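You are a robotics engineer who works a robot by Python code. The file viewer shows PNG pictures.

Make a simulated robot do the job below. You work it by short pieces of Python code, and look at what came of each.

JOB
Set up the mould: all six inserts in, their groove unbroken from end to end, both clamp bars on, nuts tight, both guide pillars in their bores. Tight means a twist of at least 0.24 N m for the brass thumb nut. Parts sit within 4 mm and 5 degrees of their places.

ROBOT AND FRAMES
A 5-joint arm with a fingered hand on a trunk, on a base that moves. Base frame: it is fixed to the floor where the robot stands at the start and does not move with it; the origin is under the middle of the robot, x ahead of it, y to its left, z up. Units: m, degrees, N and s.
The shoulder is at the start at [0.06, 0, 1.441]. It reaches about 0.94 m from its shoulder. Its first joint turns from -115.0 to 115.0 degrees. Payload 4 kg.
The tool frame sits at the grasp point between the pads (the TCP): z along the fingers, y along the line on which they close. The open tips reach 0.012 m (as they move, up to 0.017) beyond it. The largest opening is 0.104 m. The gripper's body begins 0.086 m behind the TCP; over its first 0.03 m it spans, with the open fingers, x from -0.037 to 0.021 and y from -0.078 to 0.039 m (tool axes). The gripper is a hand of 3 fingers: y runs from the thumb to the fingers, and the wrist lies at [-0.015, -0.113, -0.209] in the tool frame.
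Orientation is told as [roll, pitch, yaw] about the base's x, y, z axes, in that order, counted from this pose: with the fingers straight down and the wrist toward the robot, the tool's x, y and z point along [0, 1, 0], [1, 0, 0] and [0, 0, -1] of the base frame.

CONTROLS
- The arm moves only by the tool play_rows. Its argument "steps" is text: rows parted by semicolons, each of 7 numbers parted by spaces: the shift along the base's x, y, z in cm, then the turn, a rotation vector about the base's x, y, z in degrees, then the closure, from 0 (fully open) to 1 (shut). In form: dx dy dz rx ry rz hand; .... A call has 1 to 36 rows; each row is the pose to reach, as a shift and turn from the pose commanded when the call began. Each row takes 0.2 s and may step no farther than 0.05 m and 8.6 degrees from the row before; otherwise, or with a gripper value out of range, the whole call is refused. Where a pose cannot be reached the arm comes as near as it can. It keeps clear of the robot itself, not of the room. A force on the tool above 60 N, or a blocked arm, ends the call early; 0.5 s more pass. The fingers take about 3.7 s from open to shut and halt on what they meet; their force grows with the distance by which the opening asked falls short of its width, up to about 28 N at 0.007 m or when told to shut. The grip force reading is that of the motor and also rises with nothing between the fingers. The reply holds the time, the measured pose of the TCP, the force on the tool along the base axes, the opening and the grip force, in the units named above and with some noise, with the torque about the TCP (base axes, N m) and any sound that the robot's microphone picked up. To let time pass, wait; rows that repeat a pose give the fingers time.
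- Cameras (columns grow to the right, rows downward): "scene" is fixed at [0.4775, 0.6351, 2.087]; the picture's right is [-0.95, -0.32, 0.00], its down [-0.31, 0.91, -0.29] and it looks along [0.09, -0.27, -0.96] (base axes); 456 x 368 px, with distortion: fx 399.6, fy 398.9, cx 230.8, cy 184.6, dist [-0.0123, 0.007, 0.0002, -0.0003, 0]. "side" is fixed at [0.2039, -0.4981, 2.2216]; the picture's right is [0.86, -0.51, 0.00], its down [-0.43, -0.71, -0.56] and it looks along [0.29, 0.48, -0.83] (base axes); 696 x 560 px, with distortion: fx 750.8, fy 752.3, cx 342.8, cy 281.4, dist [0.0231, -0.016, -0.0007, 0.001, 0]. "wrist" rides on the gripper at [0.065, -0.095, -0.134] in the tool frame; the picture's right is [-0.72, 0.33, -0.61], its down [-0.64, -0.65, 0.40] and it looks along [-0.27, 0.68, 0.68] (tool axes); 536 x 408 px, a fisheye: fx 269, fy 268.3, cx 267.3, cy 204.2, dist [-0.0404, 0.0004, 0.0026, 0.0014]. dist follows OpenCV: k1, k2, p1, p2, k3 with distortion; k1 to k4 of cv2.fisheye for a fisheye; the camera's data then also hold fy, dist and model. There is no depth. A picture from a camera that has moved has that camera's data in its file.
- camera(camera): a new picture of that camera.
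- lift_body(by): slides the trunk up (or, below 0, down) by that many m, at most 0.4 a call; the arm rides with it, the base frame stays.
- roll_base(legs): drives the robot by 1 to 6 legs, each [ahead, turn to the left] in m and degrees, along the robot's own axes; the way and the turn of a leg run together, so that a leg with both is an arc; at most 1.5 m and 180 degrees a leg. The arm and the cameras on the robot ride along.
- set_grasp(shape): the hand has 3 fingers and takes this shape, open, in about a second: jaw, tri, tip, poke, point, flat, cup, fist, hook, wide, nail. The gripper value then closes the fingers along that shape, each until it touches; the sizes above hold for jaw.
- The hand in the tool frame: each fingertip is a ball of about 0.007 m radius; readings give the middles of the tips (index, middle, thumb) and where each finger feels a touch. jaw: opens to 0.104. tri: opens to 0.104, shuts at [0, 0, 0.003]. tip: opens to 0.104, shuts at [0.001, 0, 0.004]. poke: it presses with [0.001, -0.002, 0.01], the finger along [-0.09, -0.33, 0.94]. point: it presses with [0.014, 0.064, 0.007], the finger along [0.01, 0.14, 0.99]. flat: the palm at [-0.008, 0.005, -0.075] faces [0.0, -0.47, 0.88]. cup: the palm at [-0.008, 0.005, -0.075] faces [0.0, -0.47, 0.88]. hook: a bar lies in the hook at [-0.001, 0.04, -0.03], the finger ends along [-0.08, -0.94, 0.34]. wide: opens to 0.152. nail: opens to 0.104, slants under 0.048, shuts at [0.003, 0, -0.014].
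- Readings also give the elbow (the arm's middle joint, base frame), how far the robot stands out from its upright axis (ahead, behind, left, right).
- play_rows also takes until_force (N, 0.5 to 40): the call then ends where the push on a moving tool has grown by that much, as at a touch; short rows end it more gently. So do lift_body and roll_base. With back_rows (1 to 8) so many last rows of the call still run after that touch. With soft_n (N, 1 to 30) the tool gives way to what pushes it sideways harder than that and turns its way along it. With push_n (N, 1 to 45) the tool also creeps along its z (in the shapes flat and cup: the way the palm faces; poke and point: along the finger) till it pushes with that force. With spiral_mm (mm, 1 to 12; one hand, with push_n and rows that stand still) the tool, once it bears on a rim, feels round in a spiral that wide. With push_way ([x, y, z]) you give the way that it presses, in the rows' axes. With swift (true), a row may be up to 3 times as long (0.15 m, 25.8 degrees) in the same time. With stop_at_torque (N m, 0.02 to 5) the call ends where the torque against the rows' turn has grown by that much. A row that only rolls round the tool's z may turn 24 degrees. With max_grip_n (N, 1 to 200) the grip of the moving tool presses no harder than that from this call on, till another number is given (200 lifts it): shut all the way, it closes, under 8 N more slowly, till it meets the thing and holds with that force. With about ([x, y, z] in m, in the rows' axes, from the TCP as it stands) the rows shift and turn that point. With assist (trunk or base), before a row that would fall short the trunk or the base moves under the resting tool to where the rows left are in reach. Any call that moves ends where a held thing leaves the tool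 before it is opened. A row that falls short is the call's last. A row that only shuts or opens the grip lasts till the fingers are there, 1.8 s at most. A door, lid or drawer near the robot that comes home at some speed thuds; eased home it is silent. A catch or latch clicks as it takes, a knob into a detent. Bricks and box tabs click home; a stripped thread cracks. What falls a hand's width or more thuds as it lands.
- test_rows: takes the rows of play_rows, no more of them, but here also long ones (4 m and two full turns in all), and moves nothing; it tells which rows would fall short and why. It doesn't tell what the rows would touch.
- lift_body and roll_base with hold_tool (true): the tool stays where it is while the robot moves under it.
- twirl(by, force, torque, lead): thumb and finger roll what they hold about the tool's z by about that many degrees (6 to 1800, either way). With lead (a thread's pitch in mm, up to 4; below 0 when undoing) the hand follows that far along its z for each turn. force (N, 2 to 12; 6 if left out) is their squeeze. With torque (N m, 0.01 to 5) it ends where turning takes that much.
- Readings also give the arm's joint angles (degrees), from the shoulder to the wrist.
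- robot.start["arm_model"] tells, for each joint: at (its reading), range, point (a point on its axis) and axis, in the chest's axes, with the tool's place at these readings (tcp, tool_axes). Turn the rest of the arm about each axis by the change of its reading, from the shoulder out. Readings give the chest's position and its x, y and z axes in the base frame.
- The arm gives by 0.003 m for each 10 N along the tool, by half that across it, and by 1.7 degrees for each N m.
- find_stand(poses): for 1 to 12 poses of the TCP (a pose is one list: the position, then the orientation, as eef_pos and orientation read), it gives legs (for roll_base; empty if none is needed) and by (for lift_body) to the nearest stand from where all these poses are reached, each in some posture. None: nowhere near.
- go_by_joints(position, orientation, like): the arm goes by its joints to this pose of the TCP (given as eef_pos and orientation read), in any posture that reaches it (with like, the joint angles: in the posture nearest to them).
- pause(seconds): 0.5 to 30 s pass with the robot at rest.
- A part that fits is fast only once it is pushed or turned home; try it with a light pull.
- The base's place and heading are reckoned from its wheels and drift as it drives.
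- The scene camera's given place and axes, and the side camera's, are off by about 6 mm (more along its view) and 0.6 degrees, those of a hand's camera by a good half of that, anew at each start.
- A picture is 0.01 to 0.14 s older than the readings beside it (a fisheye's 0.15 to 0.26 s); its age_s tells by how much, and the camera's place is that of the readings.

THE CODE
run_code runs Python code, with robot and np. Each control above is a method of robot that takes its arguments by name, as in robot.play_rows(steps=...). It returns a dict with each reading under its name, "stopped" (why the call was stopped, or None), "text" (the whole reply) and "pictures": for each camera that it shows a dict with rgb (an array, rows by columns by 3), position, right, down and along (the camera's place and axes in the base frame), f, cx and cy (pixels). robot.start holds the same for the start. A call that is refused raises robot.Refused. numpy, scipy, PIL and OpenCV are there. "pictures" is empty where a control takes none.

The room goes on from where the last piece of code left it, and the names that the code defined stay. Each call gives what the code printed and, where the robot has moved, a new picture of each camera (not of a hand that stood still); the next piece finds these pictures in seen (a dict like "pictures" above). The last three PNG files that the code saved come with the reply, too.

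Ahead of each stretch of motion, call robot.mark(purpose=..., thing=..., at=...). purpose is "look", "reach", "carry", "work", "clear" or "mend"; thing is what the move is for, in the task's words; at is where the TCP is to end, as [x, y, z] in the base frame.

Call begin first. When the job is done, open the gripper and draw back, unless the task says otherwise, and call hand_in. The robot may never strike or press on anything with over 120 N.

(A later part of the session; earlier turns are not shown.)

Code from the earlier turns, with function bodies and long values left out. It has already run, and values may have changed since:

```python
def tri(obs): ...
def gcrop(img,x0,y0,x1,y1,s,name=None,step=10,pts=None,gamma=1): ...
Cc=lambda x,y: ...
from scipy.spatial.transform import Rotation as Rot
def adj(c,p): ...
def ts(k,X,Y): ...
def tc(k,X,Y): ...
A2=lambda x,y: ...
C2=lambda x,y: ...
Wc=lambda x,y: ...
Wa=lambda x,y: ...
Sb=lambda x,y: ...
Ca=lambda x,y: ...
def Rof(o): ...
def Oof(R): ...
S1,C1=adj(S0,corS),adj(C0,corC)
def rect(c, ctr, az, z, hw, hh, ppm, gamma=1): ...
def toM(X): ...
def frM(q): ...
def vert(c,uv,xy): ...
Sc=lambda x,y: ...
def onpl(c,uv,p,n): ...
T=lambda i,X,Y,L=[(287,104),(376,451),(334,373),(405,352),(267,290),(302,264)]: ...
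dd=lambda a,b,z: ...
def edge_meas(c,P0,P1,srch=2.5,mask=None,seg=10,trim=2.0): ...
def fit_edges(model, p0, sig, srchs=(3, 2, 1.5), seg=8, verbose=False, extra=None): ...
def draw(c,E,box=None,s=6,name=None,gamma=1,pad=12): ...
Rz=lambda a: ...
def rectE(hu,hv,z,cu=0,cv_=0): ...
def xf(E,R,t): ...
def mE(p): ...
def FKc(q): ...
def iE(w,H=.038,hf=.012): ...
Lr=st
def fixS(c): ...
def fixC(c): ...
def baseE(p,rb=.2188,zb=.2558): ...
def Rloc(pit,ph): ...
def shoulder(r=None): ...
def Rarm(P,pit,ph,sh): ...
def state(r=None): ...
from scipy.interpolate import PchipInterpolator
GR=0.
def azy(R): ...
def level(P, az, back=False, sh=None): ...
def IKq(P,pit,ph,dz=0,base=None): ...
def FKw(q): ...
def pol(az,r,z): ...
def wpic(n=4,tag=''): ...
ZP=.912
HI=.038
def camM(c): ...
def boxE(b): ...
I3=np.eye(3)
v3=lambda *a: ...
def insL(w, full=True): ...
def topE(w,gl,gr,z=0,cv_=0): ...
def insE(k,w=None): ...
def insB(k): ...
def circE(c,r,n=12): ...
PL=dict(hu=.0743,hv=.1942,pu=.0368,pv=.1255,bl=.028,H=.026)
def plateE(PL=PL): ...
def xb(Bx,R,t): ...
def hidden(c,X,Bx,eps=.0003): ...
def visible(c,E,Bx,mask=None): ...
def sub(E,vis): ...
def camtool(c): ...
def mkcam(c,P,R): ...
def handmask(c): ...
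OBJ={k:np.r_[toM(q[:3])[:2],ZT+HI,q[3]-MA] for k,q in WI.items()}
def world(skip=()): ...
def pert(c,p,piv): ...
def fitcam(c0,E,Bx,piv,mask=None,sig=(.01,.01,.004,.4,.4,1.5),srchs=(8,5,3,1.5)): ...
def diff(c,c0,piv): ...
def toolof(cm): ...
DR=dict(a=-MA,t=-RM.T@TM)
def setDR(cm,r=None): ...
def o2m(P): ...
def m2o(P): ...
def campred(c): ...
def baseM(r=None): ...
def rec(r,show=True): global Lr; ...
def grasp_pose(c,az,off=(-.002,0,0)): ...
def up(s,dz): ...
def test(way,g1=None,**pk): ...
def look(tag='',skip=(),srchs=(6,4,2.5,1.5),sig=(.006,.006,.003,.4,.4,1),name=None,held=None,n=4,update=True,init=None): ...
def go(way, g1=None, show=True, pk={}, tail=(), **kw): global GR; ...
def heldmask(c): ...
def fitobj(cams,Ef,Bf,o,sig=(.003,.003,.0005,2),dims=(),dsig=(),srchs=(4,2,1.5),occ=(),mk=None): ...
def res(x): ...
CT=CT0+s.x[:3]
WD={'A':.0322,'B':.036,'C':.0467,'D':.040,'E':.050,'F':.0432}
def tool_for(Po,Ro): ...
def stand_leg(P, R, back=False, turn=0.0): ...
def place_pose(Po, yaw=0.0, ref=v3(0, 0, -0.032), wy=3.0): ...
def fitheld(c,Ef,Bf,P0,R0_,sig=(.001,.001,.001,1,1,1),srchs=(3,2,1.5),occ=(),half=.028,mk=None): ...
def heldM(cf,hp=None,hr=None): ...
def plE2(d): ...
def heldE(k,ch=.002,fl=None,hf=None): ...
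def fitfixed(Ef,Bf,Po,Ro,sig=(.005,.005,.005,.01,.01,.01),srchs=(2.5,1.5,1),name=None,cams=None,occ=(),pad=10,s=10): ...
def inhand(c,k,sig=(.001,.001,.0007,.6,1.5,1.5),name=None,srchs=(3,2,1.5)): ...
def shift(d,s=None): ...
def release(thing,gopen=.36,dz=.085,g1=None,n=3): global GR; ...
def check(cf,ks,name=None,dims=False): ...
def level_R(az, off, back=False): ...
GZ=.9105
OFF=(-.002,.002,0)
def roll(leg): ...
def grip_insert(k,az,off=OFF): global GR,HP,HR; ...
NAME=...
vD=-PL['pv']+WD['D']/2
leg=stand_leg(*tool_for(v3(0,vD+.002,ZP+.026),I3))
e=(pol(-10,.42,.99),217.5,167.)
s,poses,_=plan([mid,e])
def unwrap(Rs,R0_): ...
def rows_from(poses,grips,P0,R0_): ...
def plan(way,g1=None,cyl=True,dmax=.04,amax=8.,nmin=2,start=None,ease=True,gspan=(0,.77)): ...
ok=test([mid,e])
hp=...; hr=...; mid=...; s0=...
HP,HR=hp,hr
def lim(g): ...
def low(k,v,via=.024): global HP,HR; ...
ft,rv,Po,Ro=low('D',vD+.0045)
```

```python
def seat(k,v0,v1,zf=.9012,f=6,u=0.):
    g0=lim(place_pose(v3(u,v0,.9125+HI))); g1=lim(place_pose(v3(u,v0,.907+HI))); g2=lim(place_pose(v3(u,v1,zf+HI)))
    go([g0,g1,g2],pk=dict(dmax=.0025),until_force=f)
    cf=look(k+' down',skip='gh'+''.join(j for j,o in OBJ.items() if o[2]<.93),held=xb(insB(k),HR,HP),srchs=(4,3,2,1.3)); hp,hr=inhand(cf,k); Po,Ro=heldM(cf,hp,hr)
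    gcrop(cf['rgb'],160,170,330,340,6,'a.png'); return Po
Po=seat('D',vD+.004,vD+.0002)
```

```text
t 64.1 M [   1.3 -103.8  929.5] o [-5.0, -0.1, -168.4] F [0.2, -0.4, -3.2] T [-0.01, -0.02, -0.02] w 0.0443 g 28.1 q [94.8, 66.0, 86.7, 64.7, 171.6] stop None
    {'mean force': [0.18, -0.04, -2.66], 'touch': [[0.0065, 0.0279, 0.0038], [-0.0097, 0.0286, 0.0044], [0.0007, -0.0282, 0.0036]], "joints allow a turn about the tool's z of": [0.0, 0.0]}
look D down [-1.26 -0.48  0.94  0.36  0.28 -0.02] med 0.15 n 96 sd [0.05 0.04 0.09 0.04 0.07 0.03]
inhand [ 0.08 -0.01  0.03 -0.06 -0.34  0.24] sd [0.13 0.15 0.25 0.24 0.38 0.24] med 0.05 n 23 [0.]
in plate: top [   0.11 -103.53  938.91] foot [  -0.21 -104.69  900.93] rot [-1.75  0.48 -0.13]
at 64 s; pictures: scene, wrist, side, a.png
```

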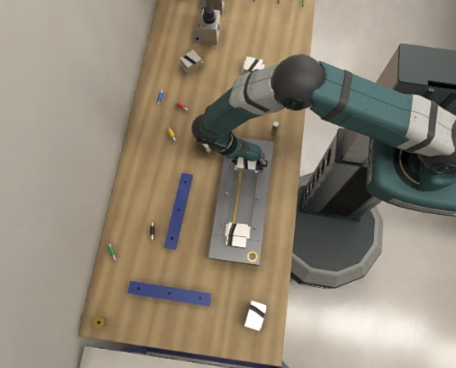

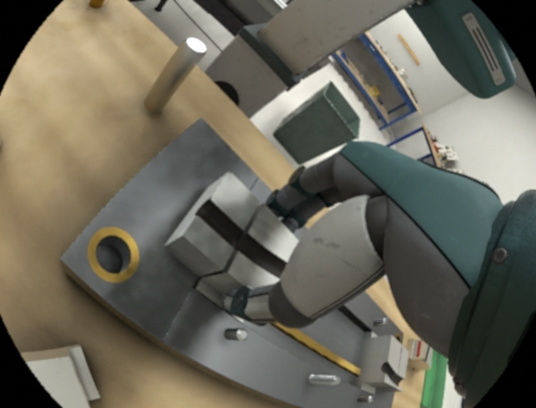

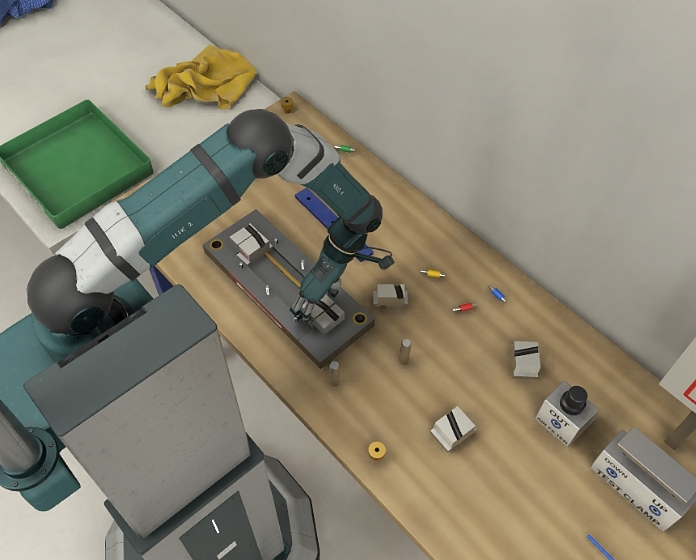

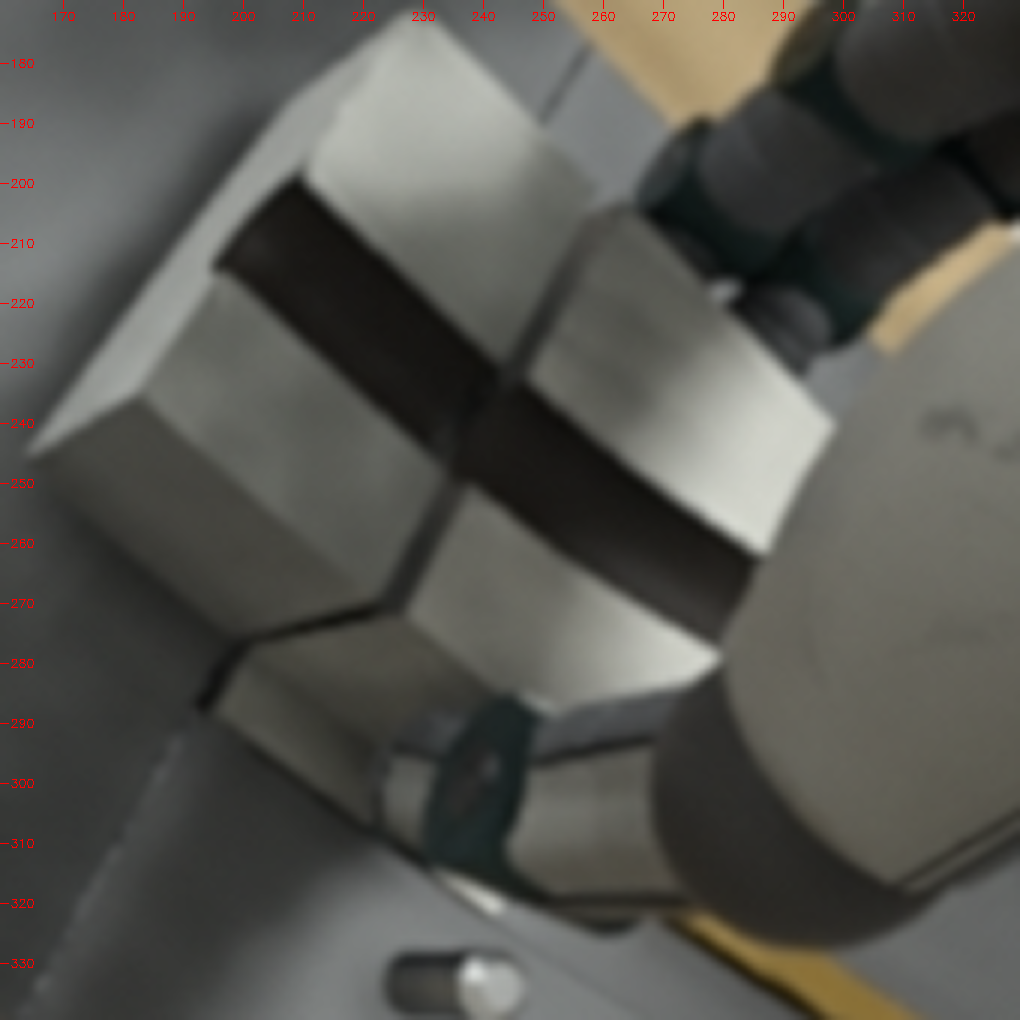

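```python
release(NAME['D'],g1=.2)
OBJ['D']=v3(0,-.1047,ZP+.026,0)
cf=look('D left',skip='DFgh'); gcrop(cf['rgb'],90,190,290,370,5,'c.png')
k='E'; az=OBJ[k][3]; R=level_R(az,11); P=np.r_[OBJ[k][:2],GZ]-R@OFF
leg=stand_leg(P,R)
robot.mark(purpose='reach',thing=NAME[k],at=m2o(P).tolist())
roll(leg)
g=up(grasp_pose(np.r_[OBJ[k][:2],GZ],az,OFF),.065); print(g,IKq(*g))
if test([g]):
    go([g]); cf=look('E pre',skip='E',sig=(.01,.01,.002,.2,.2,.7),srchs=(9,6,3,1.5),name='a.png',update=False); print(DR,baseM())
```

```text
t 66.8 M [  -0.7 -105.3 1016.3] o [-5.0, 0.0, -168.4] F [-0.5, 1.0, 0.4] T [-0.05, 0.02, -0.04] w 0.0845 g 0.1 q [94.9, 54.0, 93.1, 70.3, 171.5] stop None
    {"joints allow a turn about the tool's z of": [0.0, 0.0]}
look D left [-0.31  0.62 -0.57  0.26 -0.1   0.11] med 0.19 n 107 sd [0.2  0.11 0.16 0.05 0.1  0.03]
leg -0.284 turn 0.0 base [-0.411 -0.389] head 88.5 arm az -16.6 joint1 105.1 r 0.456 wrist r 0.570
t 68.8 M [  -8.5 -383.5 1016. ] o [-4.9, -0.1, -168.5] F [-0.5, 1.0, 0.5] T [-0.04, 0.04, -0.04] w 0.0845 g 0.1 q [94.9, 54.1, 93.0, 70.3, 171.6] stop None
base [-0.414  -0.3865 88.3978]
(array([ 0.6658, -0.1291,  0.9727]), np.float64(217.8501727029285), np.float64(165.92640672789975)) (array([105.2008,  65.9297,  75.8391,  76.0814, 165.9264]), np.float64(1.2357880936124098e-08))
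t 70.7 M [  28.1 -466.   976.2] o [-8.6, -0.2, -174.3] F [-0.2, -0.1, -0.5] T [0.02, 0.01, 0.01] w 0.0845 g 0.1 q [105.0, 65.8, 75.7, 76.5, 166.0] stop None
    {"joints allow a turn about the tool's z of": [0.0, 0.0]}
look E pre [-1.47  2.65 -0.89  0.12  0.17  0.05] med 0.20 n 42 sd [0.99 1.18 0.88 0.08 0.15 0.13]
{'a': np.float64(-11.30219232752311), 't': array([-0.6014, -0.208 ,  0.0025])} [-0.414  -0.3864 88.3978]
at 71 s; pictures: scene, wrist, side, c.png, a.png
```

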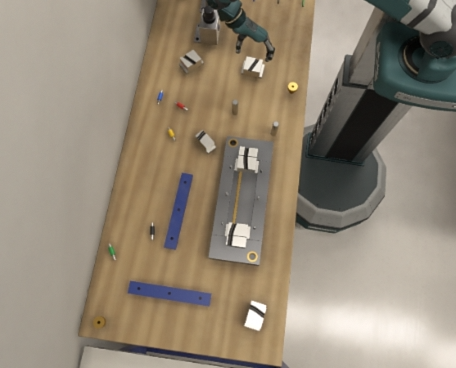

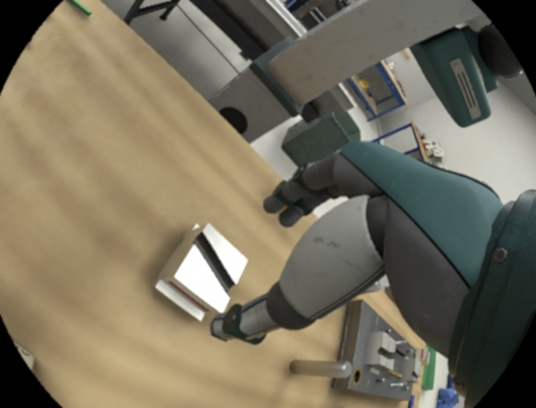

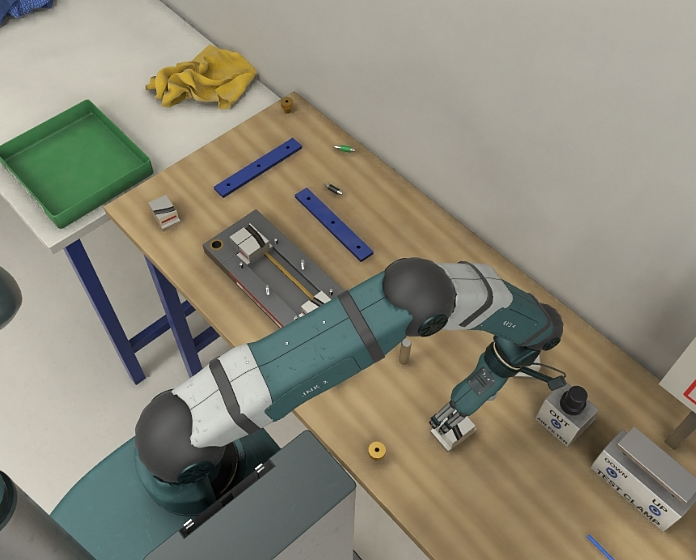

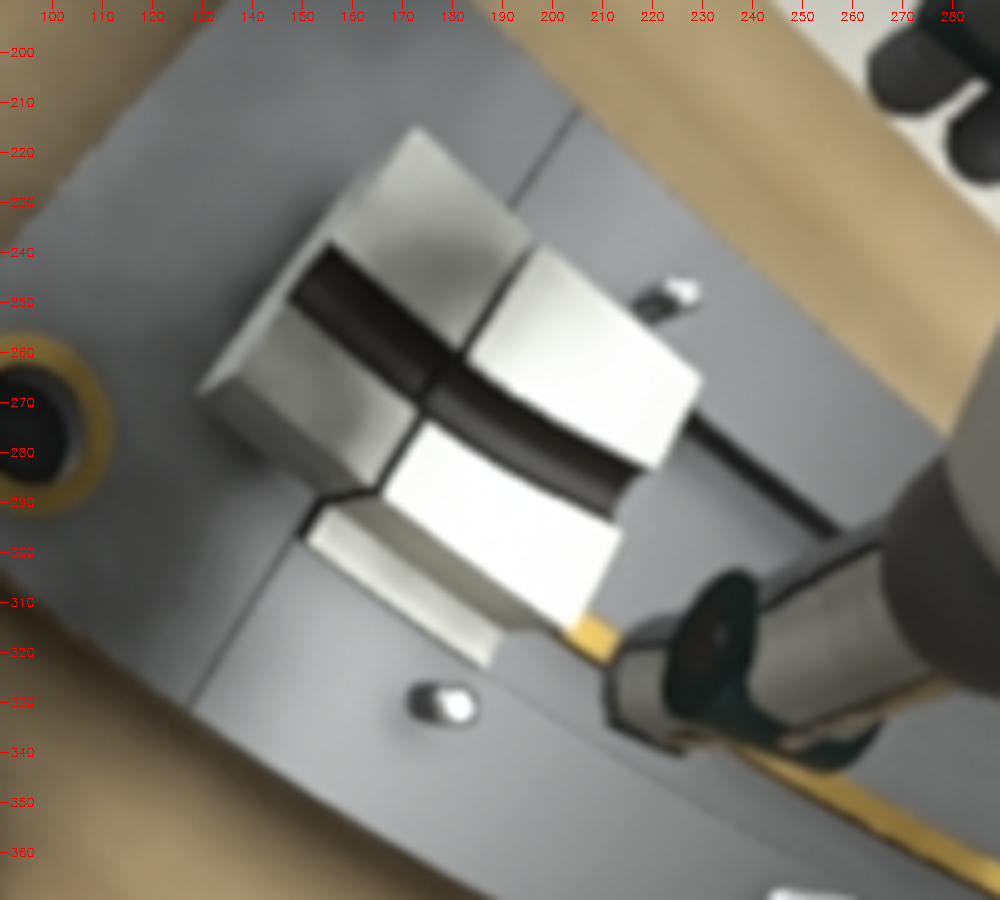

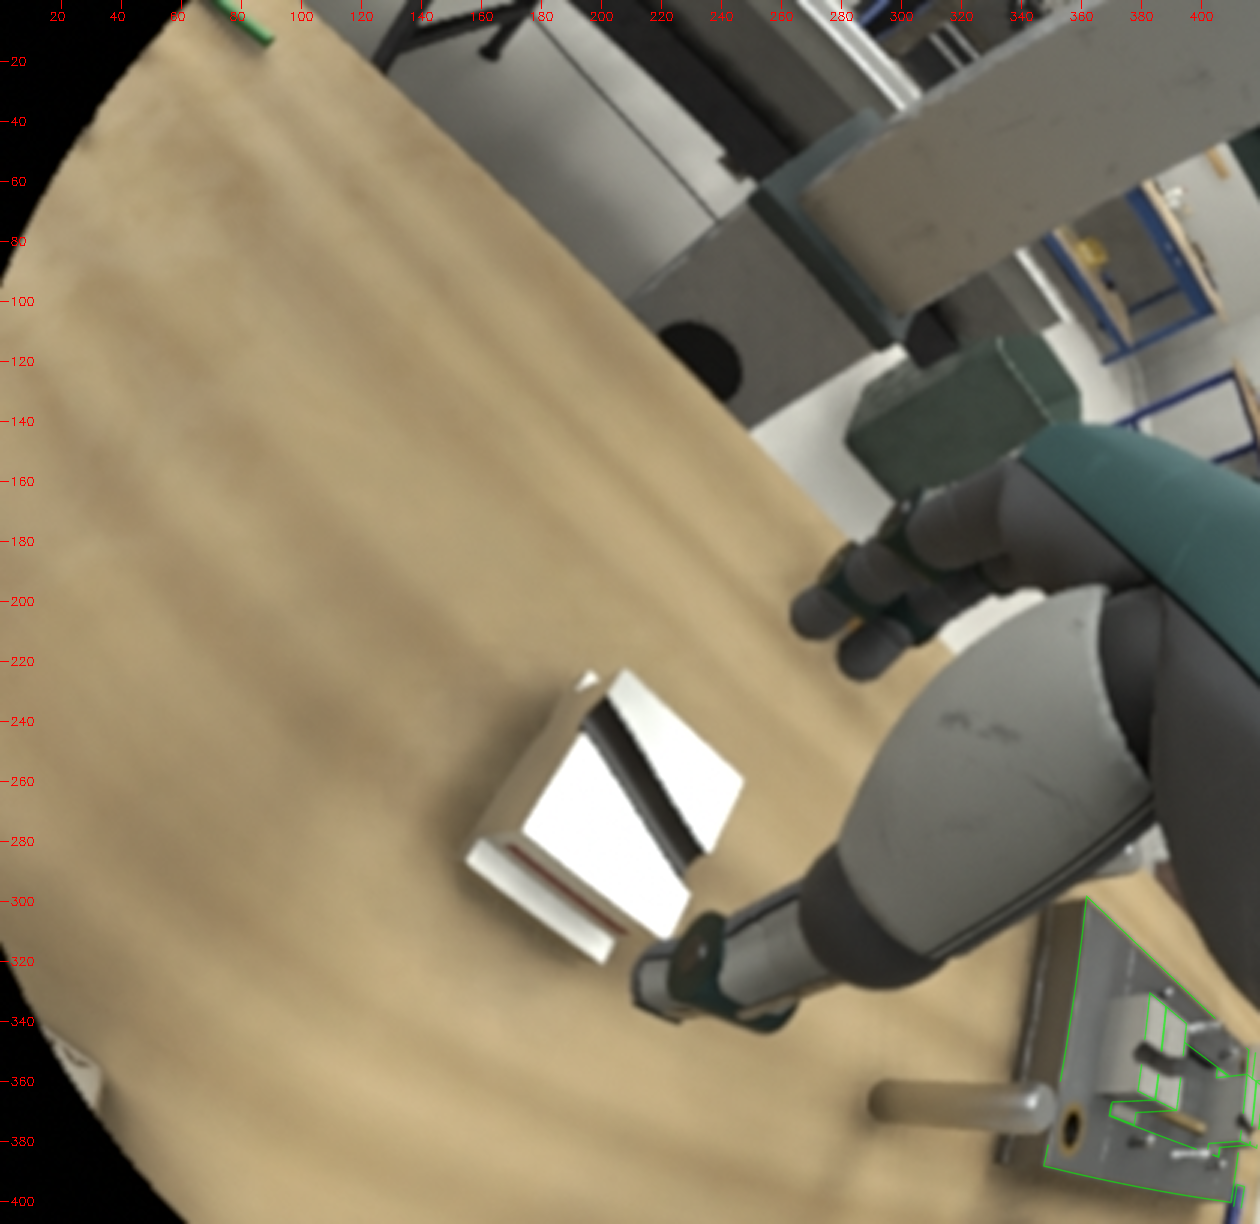

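```python
setDR(cf); check(cf,'E','b.png',True)
kn,e=tri([(S1,(574,394)),(C1,(208,11))]); kn=toM(kn); print('knob',kn,e)
g=grasp_pose(np.r_[OBJ['E'][:2],GZ],OBJ['E'][3],OFF); cp=o2m(g[0]+Rarm(*g,shoulder())@CT); print('camera',cp,np.linalg.norm(cp-kn))
if np.linalg.norm(cp-kn)>.075:
    cg=grip_insert('E',OBJ['E'][3])
    vE=.106-WD['B']/2-WD['E']/2
    assert .043<Lr['gripper_width']<.05
    robot.mark(purpose='carry',thing=NAME['E'],at=m2o(tool_for(v3(0,vE,ZP+.026),I3)[0]).tolist())
    go([up(state(),.115)],pk=dict(dmax=.03,ease=False))
    leg=stand_leg(*tool_for(v3(0,vE-.002,ZP+.026),I3))
```

```text
E [  23.59 -460.21  920.45 -185.26   50.19] sd [0.17 0.21 0.39 0.16 0.18] med 0.14
knob [ 0.1895 -0.5842  1.004 ] [array([ 0.51, -0.31]), array([0.23, 0.2 ])]
camera [ 0.108  -0.551   1.0287] 0.09146648827347197
grasp (np.float64(217.89072748672177), np.float64(165.59700658002146))
t 72.2 M [  23.3 -462.6  909. ] o [-8.8, 0.1, -173.8] F [-0.4, 0.4, -0.5] T [-0.01, 0.0, -0.02] w 0.0727 g 0.2 q [105.1, 74.7, 70.1, 73.0, 165.3] stop None
    {"joints allow a turn about the tool's z of": [0.0, 0.0]}
t 74.0 M [  23.3 -462.5  908.8] o [-8.9, 0.3, -173.7] F [0.4, -0.4, 1.3] T [0.0, -0.01, 0.02] w 0.0456 g 27.8 q [105.1, 74.6, 70.2, 72.9, 165.3] stop None
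    {'mean force': [-0.31, -0.14, 0.22], 'touch': [[0.0059, 0.028, 0.0038], [-0.0109, 0.0279, 0.0033], [0.0002, -0.0283, 0.0035]], "joints allow a turn about the tool's z of": [0.0, 0.0]}
look E closed [ 0.36 -0.88  6.99 -0.87  0.36 -0.24] med 0.17 n 18 sd [1.4  3.13 1.55 0.15 0.31 0.17]
[   0.0218   -0.4584    0.9205 -185.0648] 0.19923658925987314
[-0.0054  0.0024 -0.004 ] touch in part [[25.7, 10.1, -9.3], [25.5, -6.5, -6.5], [-30.6, 4.6, -8.2]]
t 75.5 M [  22.9 -463.6 1030.2] o [-8.9, 0.3, -173.8] F [0.6, -0.1, -3.0] T [-0.03, -0.01, -0.02] w 0.0444 g 28.1 q [105.2, 59.0, 79.9, 78.9, 165.3] stop None
    {'touch': [[0.0061, 0.028, 0.0044], [-0.0104, 0.0275, 0.0042], [-0.0001, -0.0275, 0.0027]], "joints allow a turn about the tool's z of": [0.0, 0.0]}
leg 0.457 turn 0.0 base [-0.401  0.073] head 88.2 arm az -10.6 joint1 98.8 r 0.402 wrist r 0.288
at 75 s; pictures: scene, wrist, side, b.png, a.png
```

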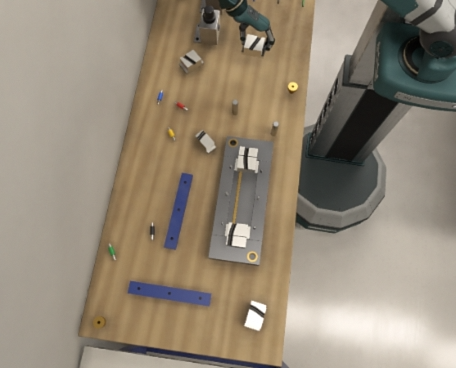

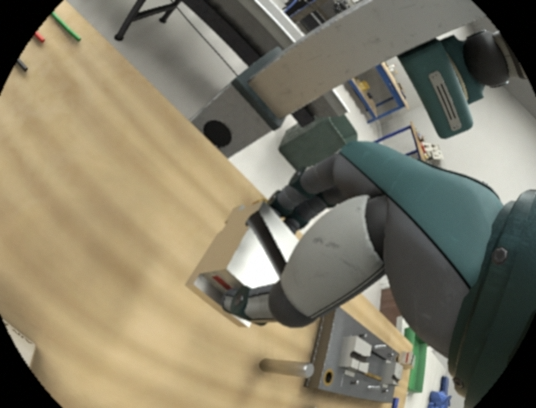

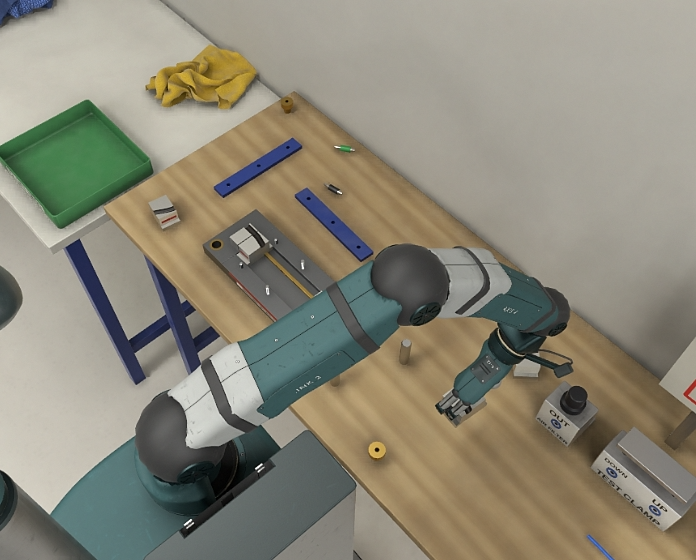

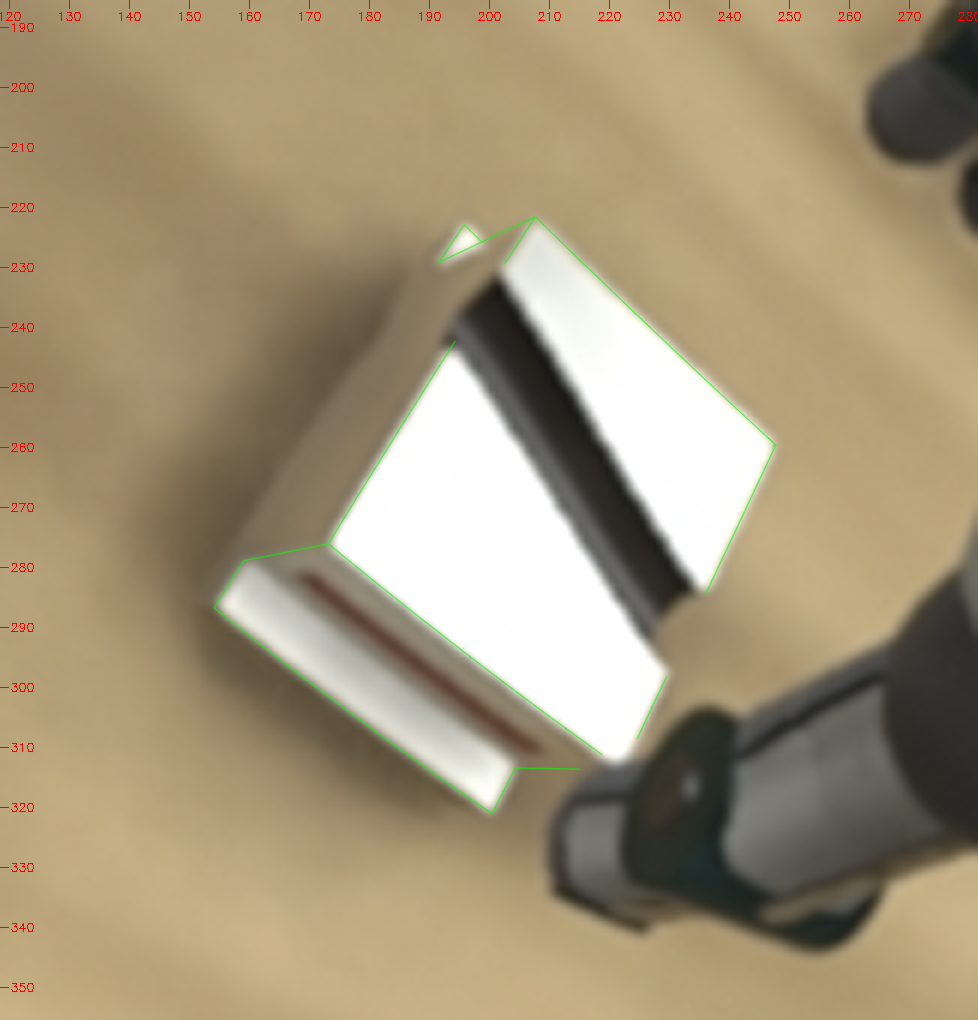

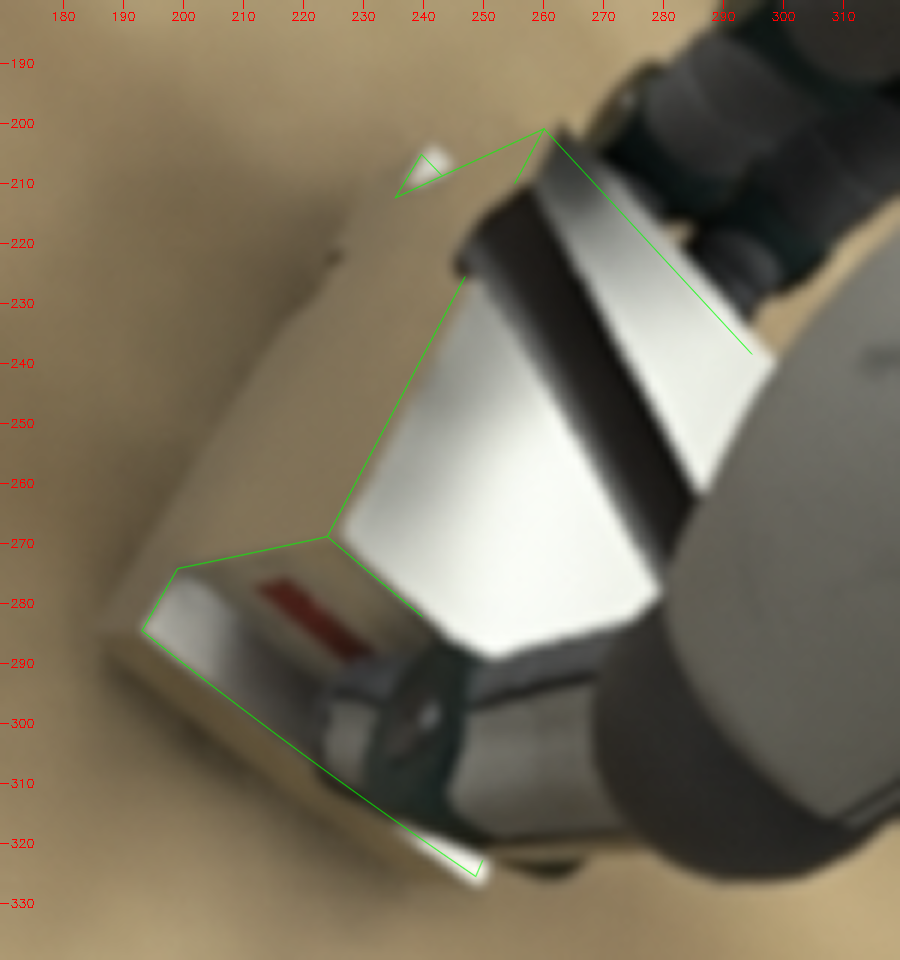

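```python
setDR(cf); c0=campred(cg)
p,Ev,inf=fitobj([c0],lambda:insE('E'),insB('E'),v3(.0250,-.4602,.92,-185.26),sig=(.003,.003,.0015,3),mk=heldmask); print(p,inf['med'])
P,R=toolof(c0); HP,HR=R.T@(p[:3]-P),R.T@Rz(p[3]); HP,HR=inhand(cg,'E',sig=(.001,.001,.001,.3,.3,1.5),name='c.png'); print(HP,'touch in part',((np.array(cg['r']['touch'])-HP)@HR*1000).round(1).tolist())
leg=stand_leg(*tool_for(v3(0,vE-.002,ZP+.026),I3))
def carry_flip(k,v):
    g=lim(place_pose(v3(0,v,.955+HI))); print(g,place_pose.err)
    s0=state(); mid=((s0[0]+g[0])/2*[1,1,0]+[0,0,1.03],180,(s0[2]+g[2])/2)
    way=[mid,g] if abs(g[1]-s0[1])>30 else [(g[0]+(s0[0]-g[0])*[.2,.2,.6],g[1],g[2]),g]
    assert test(way)
    go(way); cf=look(k+' preplace',skip='gh',held=xb(insB(k),HR,HP),sig=(.01,.01,.003,.4,.4,1.5),srchs=(9,6,3,1.5),name='a.png'); hp,hr=inhand(cf,k,name='b.png'); heldM(cf,hp,hr); print(DR,baseM()); return cf,hp,hr
if inf['med']<.15:
    roll([leg[0]+.003,0]); cf,hp,hr=carry_flip('E',vE-.010)
```

```text
[   0.0238   -0.4594    0.9187 -185.4364] 0.07311997118563376
inhand [ 0.    0.09  0.08 -0.04 -0.02 -0.08] sd [0.13 0.16 0.25 0.18 0.23 0.18] med 0.06 n 26 [-0.1]
[-0.0046 -0.0002 -0.0092] touch in part [[28.1, 8.6, -14.6], [28.1, -7.9, -11.5], [-28.2, 2.6, -13.1]]
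leg 0.463 turn 0.0 base [-0.403  0.079] head 88.4 arm az -11.3 joint1 99.7 r 0.408 wrist r 0.295
t 78.4 M [  39.7    8.3 1023.3] o [-8.8, 0.1, -173.6] F [0.1, -1.2, -3.0] T [-0.01, 0.02, 0.03] w 0.0443 g 27.6 q [105.1, 59.0, 79.8, 78.9, 165.4] stop None
    {'touch': [[0.0054, 0.0282, 0.0037], [-0.0108, 0.0283, 0.0037], [-0.0005, -0.0279, 0.0033]]}
base [-0.3991  0.0818 88.6449]
(array([0.5405, 0.3751, 0.9815]), np.float64(142.44282012455375), -16.371020224029525) [-1.0032  0.2321 -0.0786]
t 84.6 M [  0.5  56.  982.8] o [-9.9, 0.7, 11.3] F [0.8, 0.5, -3.2] T [-0.05, 0.03, 0.0] w 0.0443 g 27.7 q [101.6, 44.5, 136.7, -38.5, -16.5] stop None
    {'touch': [[0.0053, 0.0284, 0.0048], [-0.0116, 0.0273, 0.0039], [0.0005, -0.0282, 0.0031]], "joints allow a turn about the tool's z of": [0.0, 0.0]}
look E preplace [-0.46 -2.94  2.45 -0.14  0.06 -0.24] med 0.16 n 133 sd [0.09 0.07 0.11 0.04 0.08 0.03]
inhand [ 0.38 -0.31  0.41 -0.16  0.14  1.44] sd [0.11 0.18 0.3  0.22 0.24 0.15] med 0.10 n 25 [0.3]
in plate: top [ -0.36  50.43 994.64] foot [ -0.39  49.75 956.65] rot [-1.03  0.03 -1.97]
{'a': np.float64(-11.492915134913984), 't': array([-0.6047, -0.2062,  0.0041])} [-0.3995  0.0803 88.4071]
at 85 s; pictures: scene, wrist, side, c.png, a.png, b.png
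```

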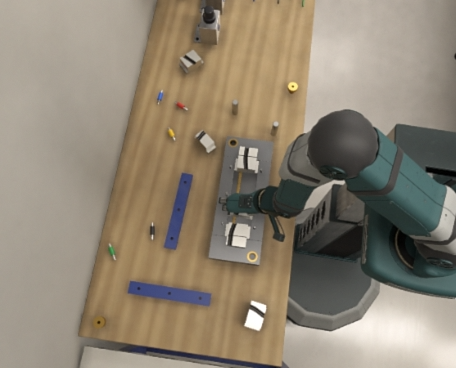

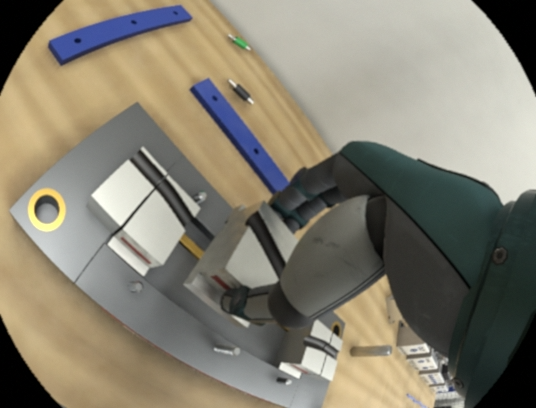

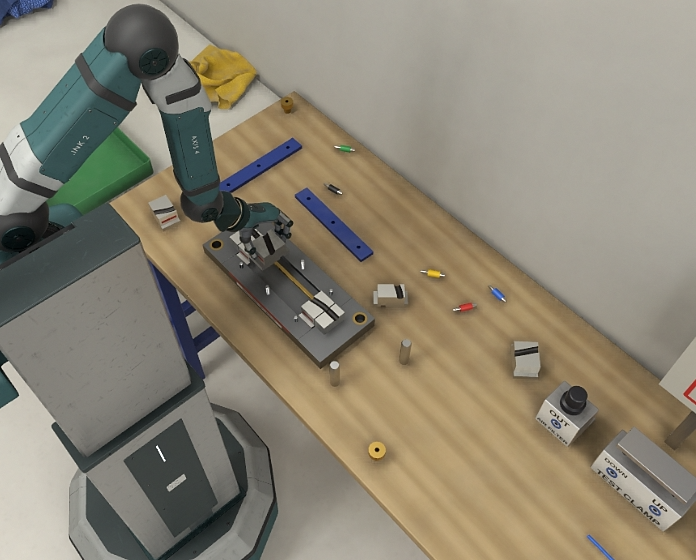

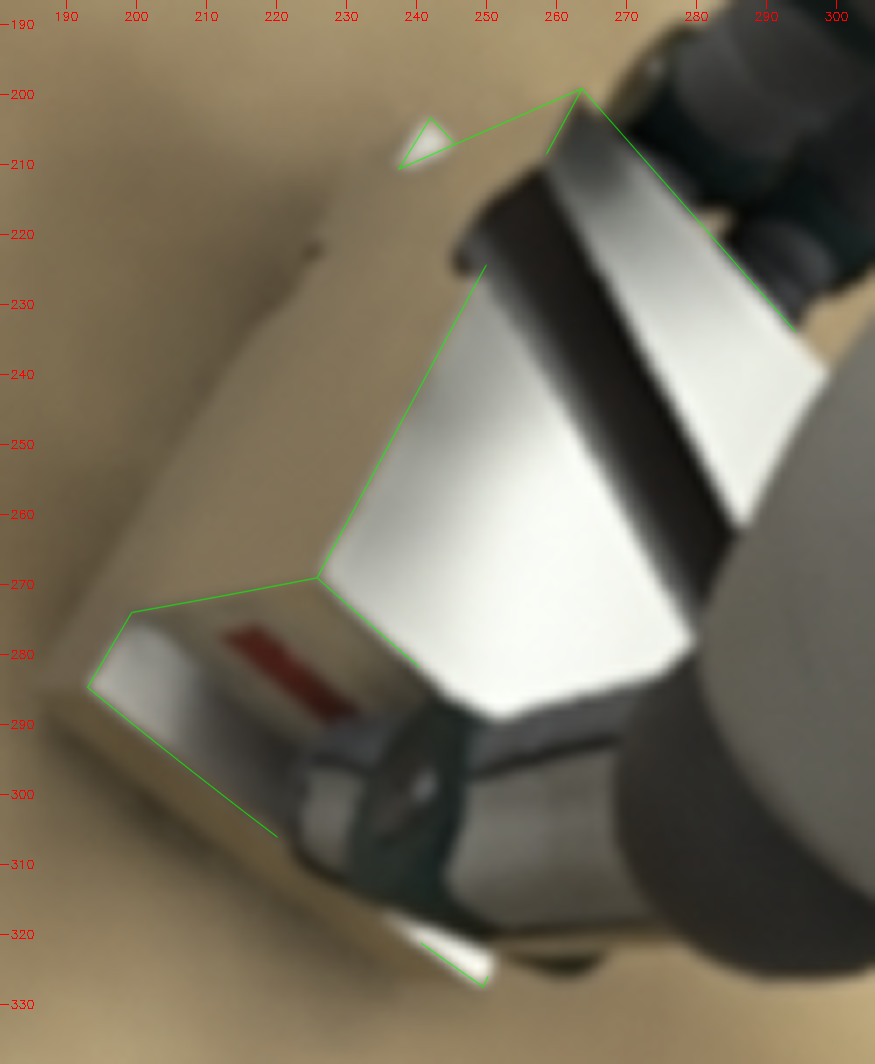

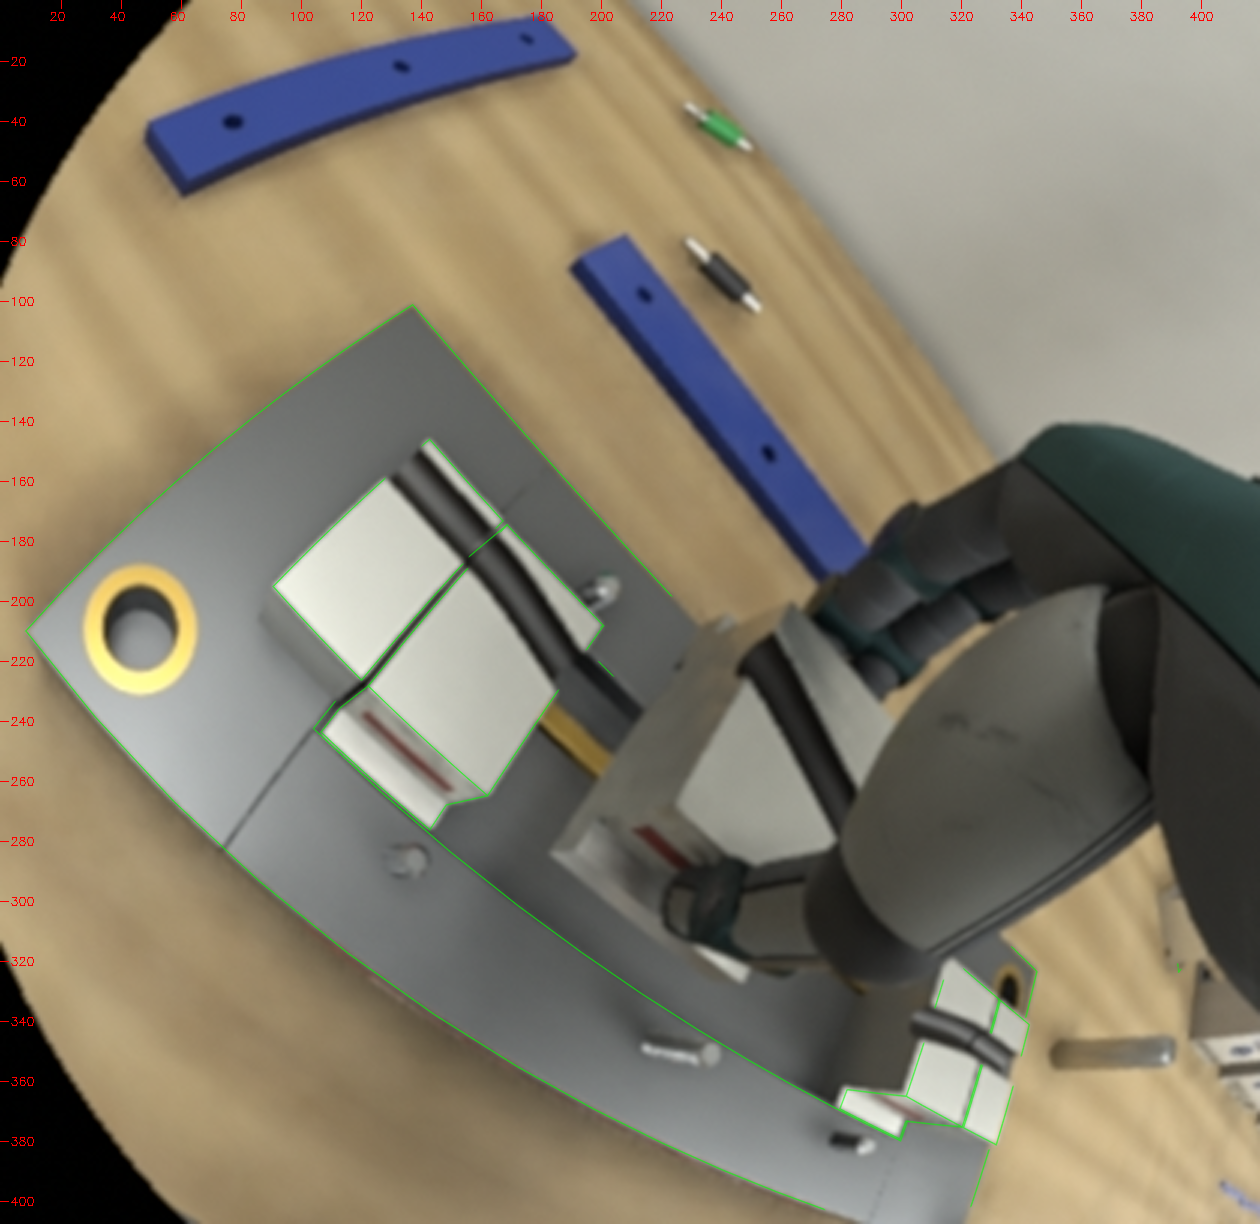

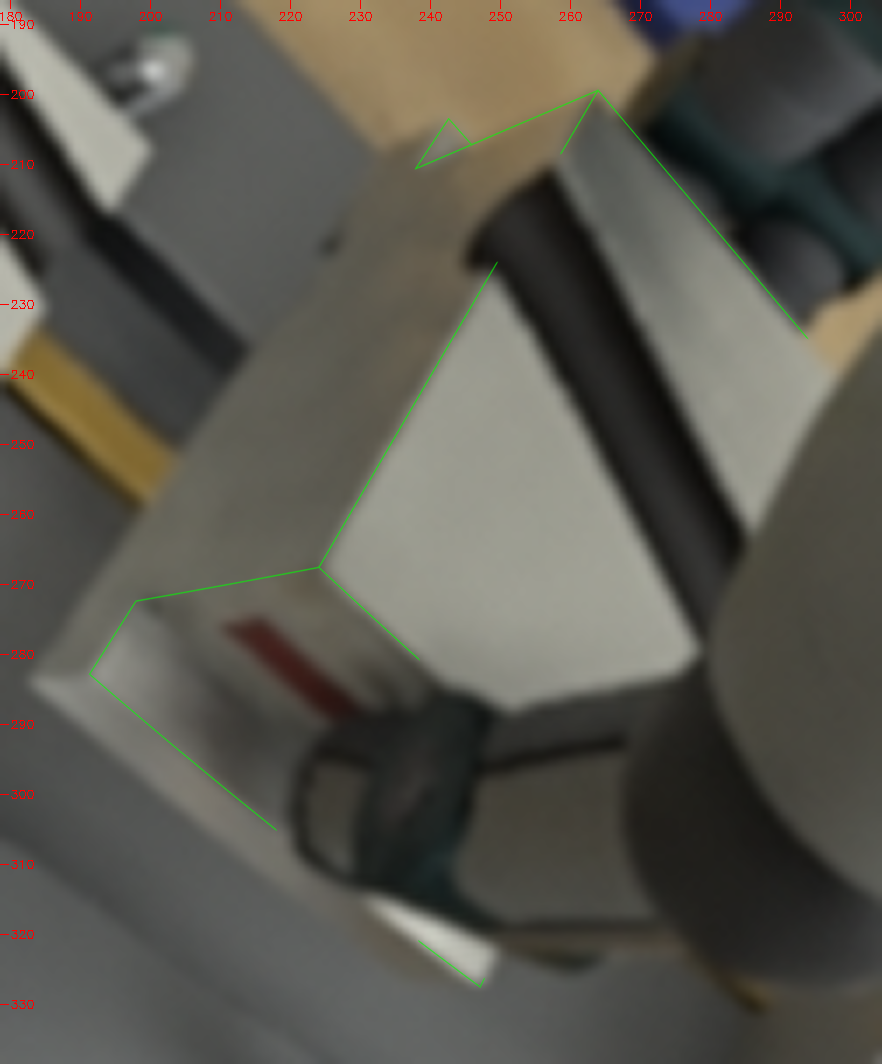

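```python
HP,HR=hp,hr
ft,rv,Po,Ro=low('E',vE-.004)
if abs(ft[0])<.0015 and abs(rv[2])<1 and Lr['stopped'] is None:
    Po=seat('E',vE-.0035,vE+.002)
```

```text
(np.float64(142.79277282559707), -16.810023503137742) [-1.0594  0.2251 -0.0816]
t 87.0 M [ -0.2  61.9 946.2] o [-10.2, 0.8, 13.0] F [0.4, -0.1, -3.3] T [-0.02, -0.01, 0.0] w 0.0443 g 27.7 q [100.3, 52.4, 133.5, -43.3, -17.0] stop None
    {'touch': [[0.0062, 0.0278, 0.0044], [-0.011, 0.0269, 0.0037], [0.0003, -0.0283, 0.0027]], "joints allow a turn about the tool's z of": [0.0, 0.0]}
look E low [-0.56 -0.23 -1.77 -0.19 -0.17  0.05] med 0.15 n 141 sd [0.04 0.04 0.07 0.03 0.06 0.03]
inhand [-0.38  0.19  0.23 -0.07 -0.32 -1.29] sd [0.1  0.16 0.25 0.21 0.24 0.14] med 0.08 n 28 [-0.6]
in plate: top [ -0.91  58.67 953.63] foot [ -0.91  57.54 915.65] rot [-1.69  0.02  1.07]
at 87 s; pictures: scene, wrist, side, a.png, b.png
```

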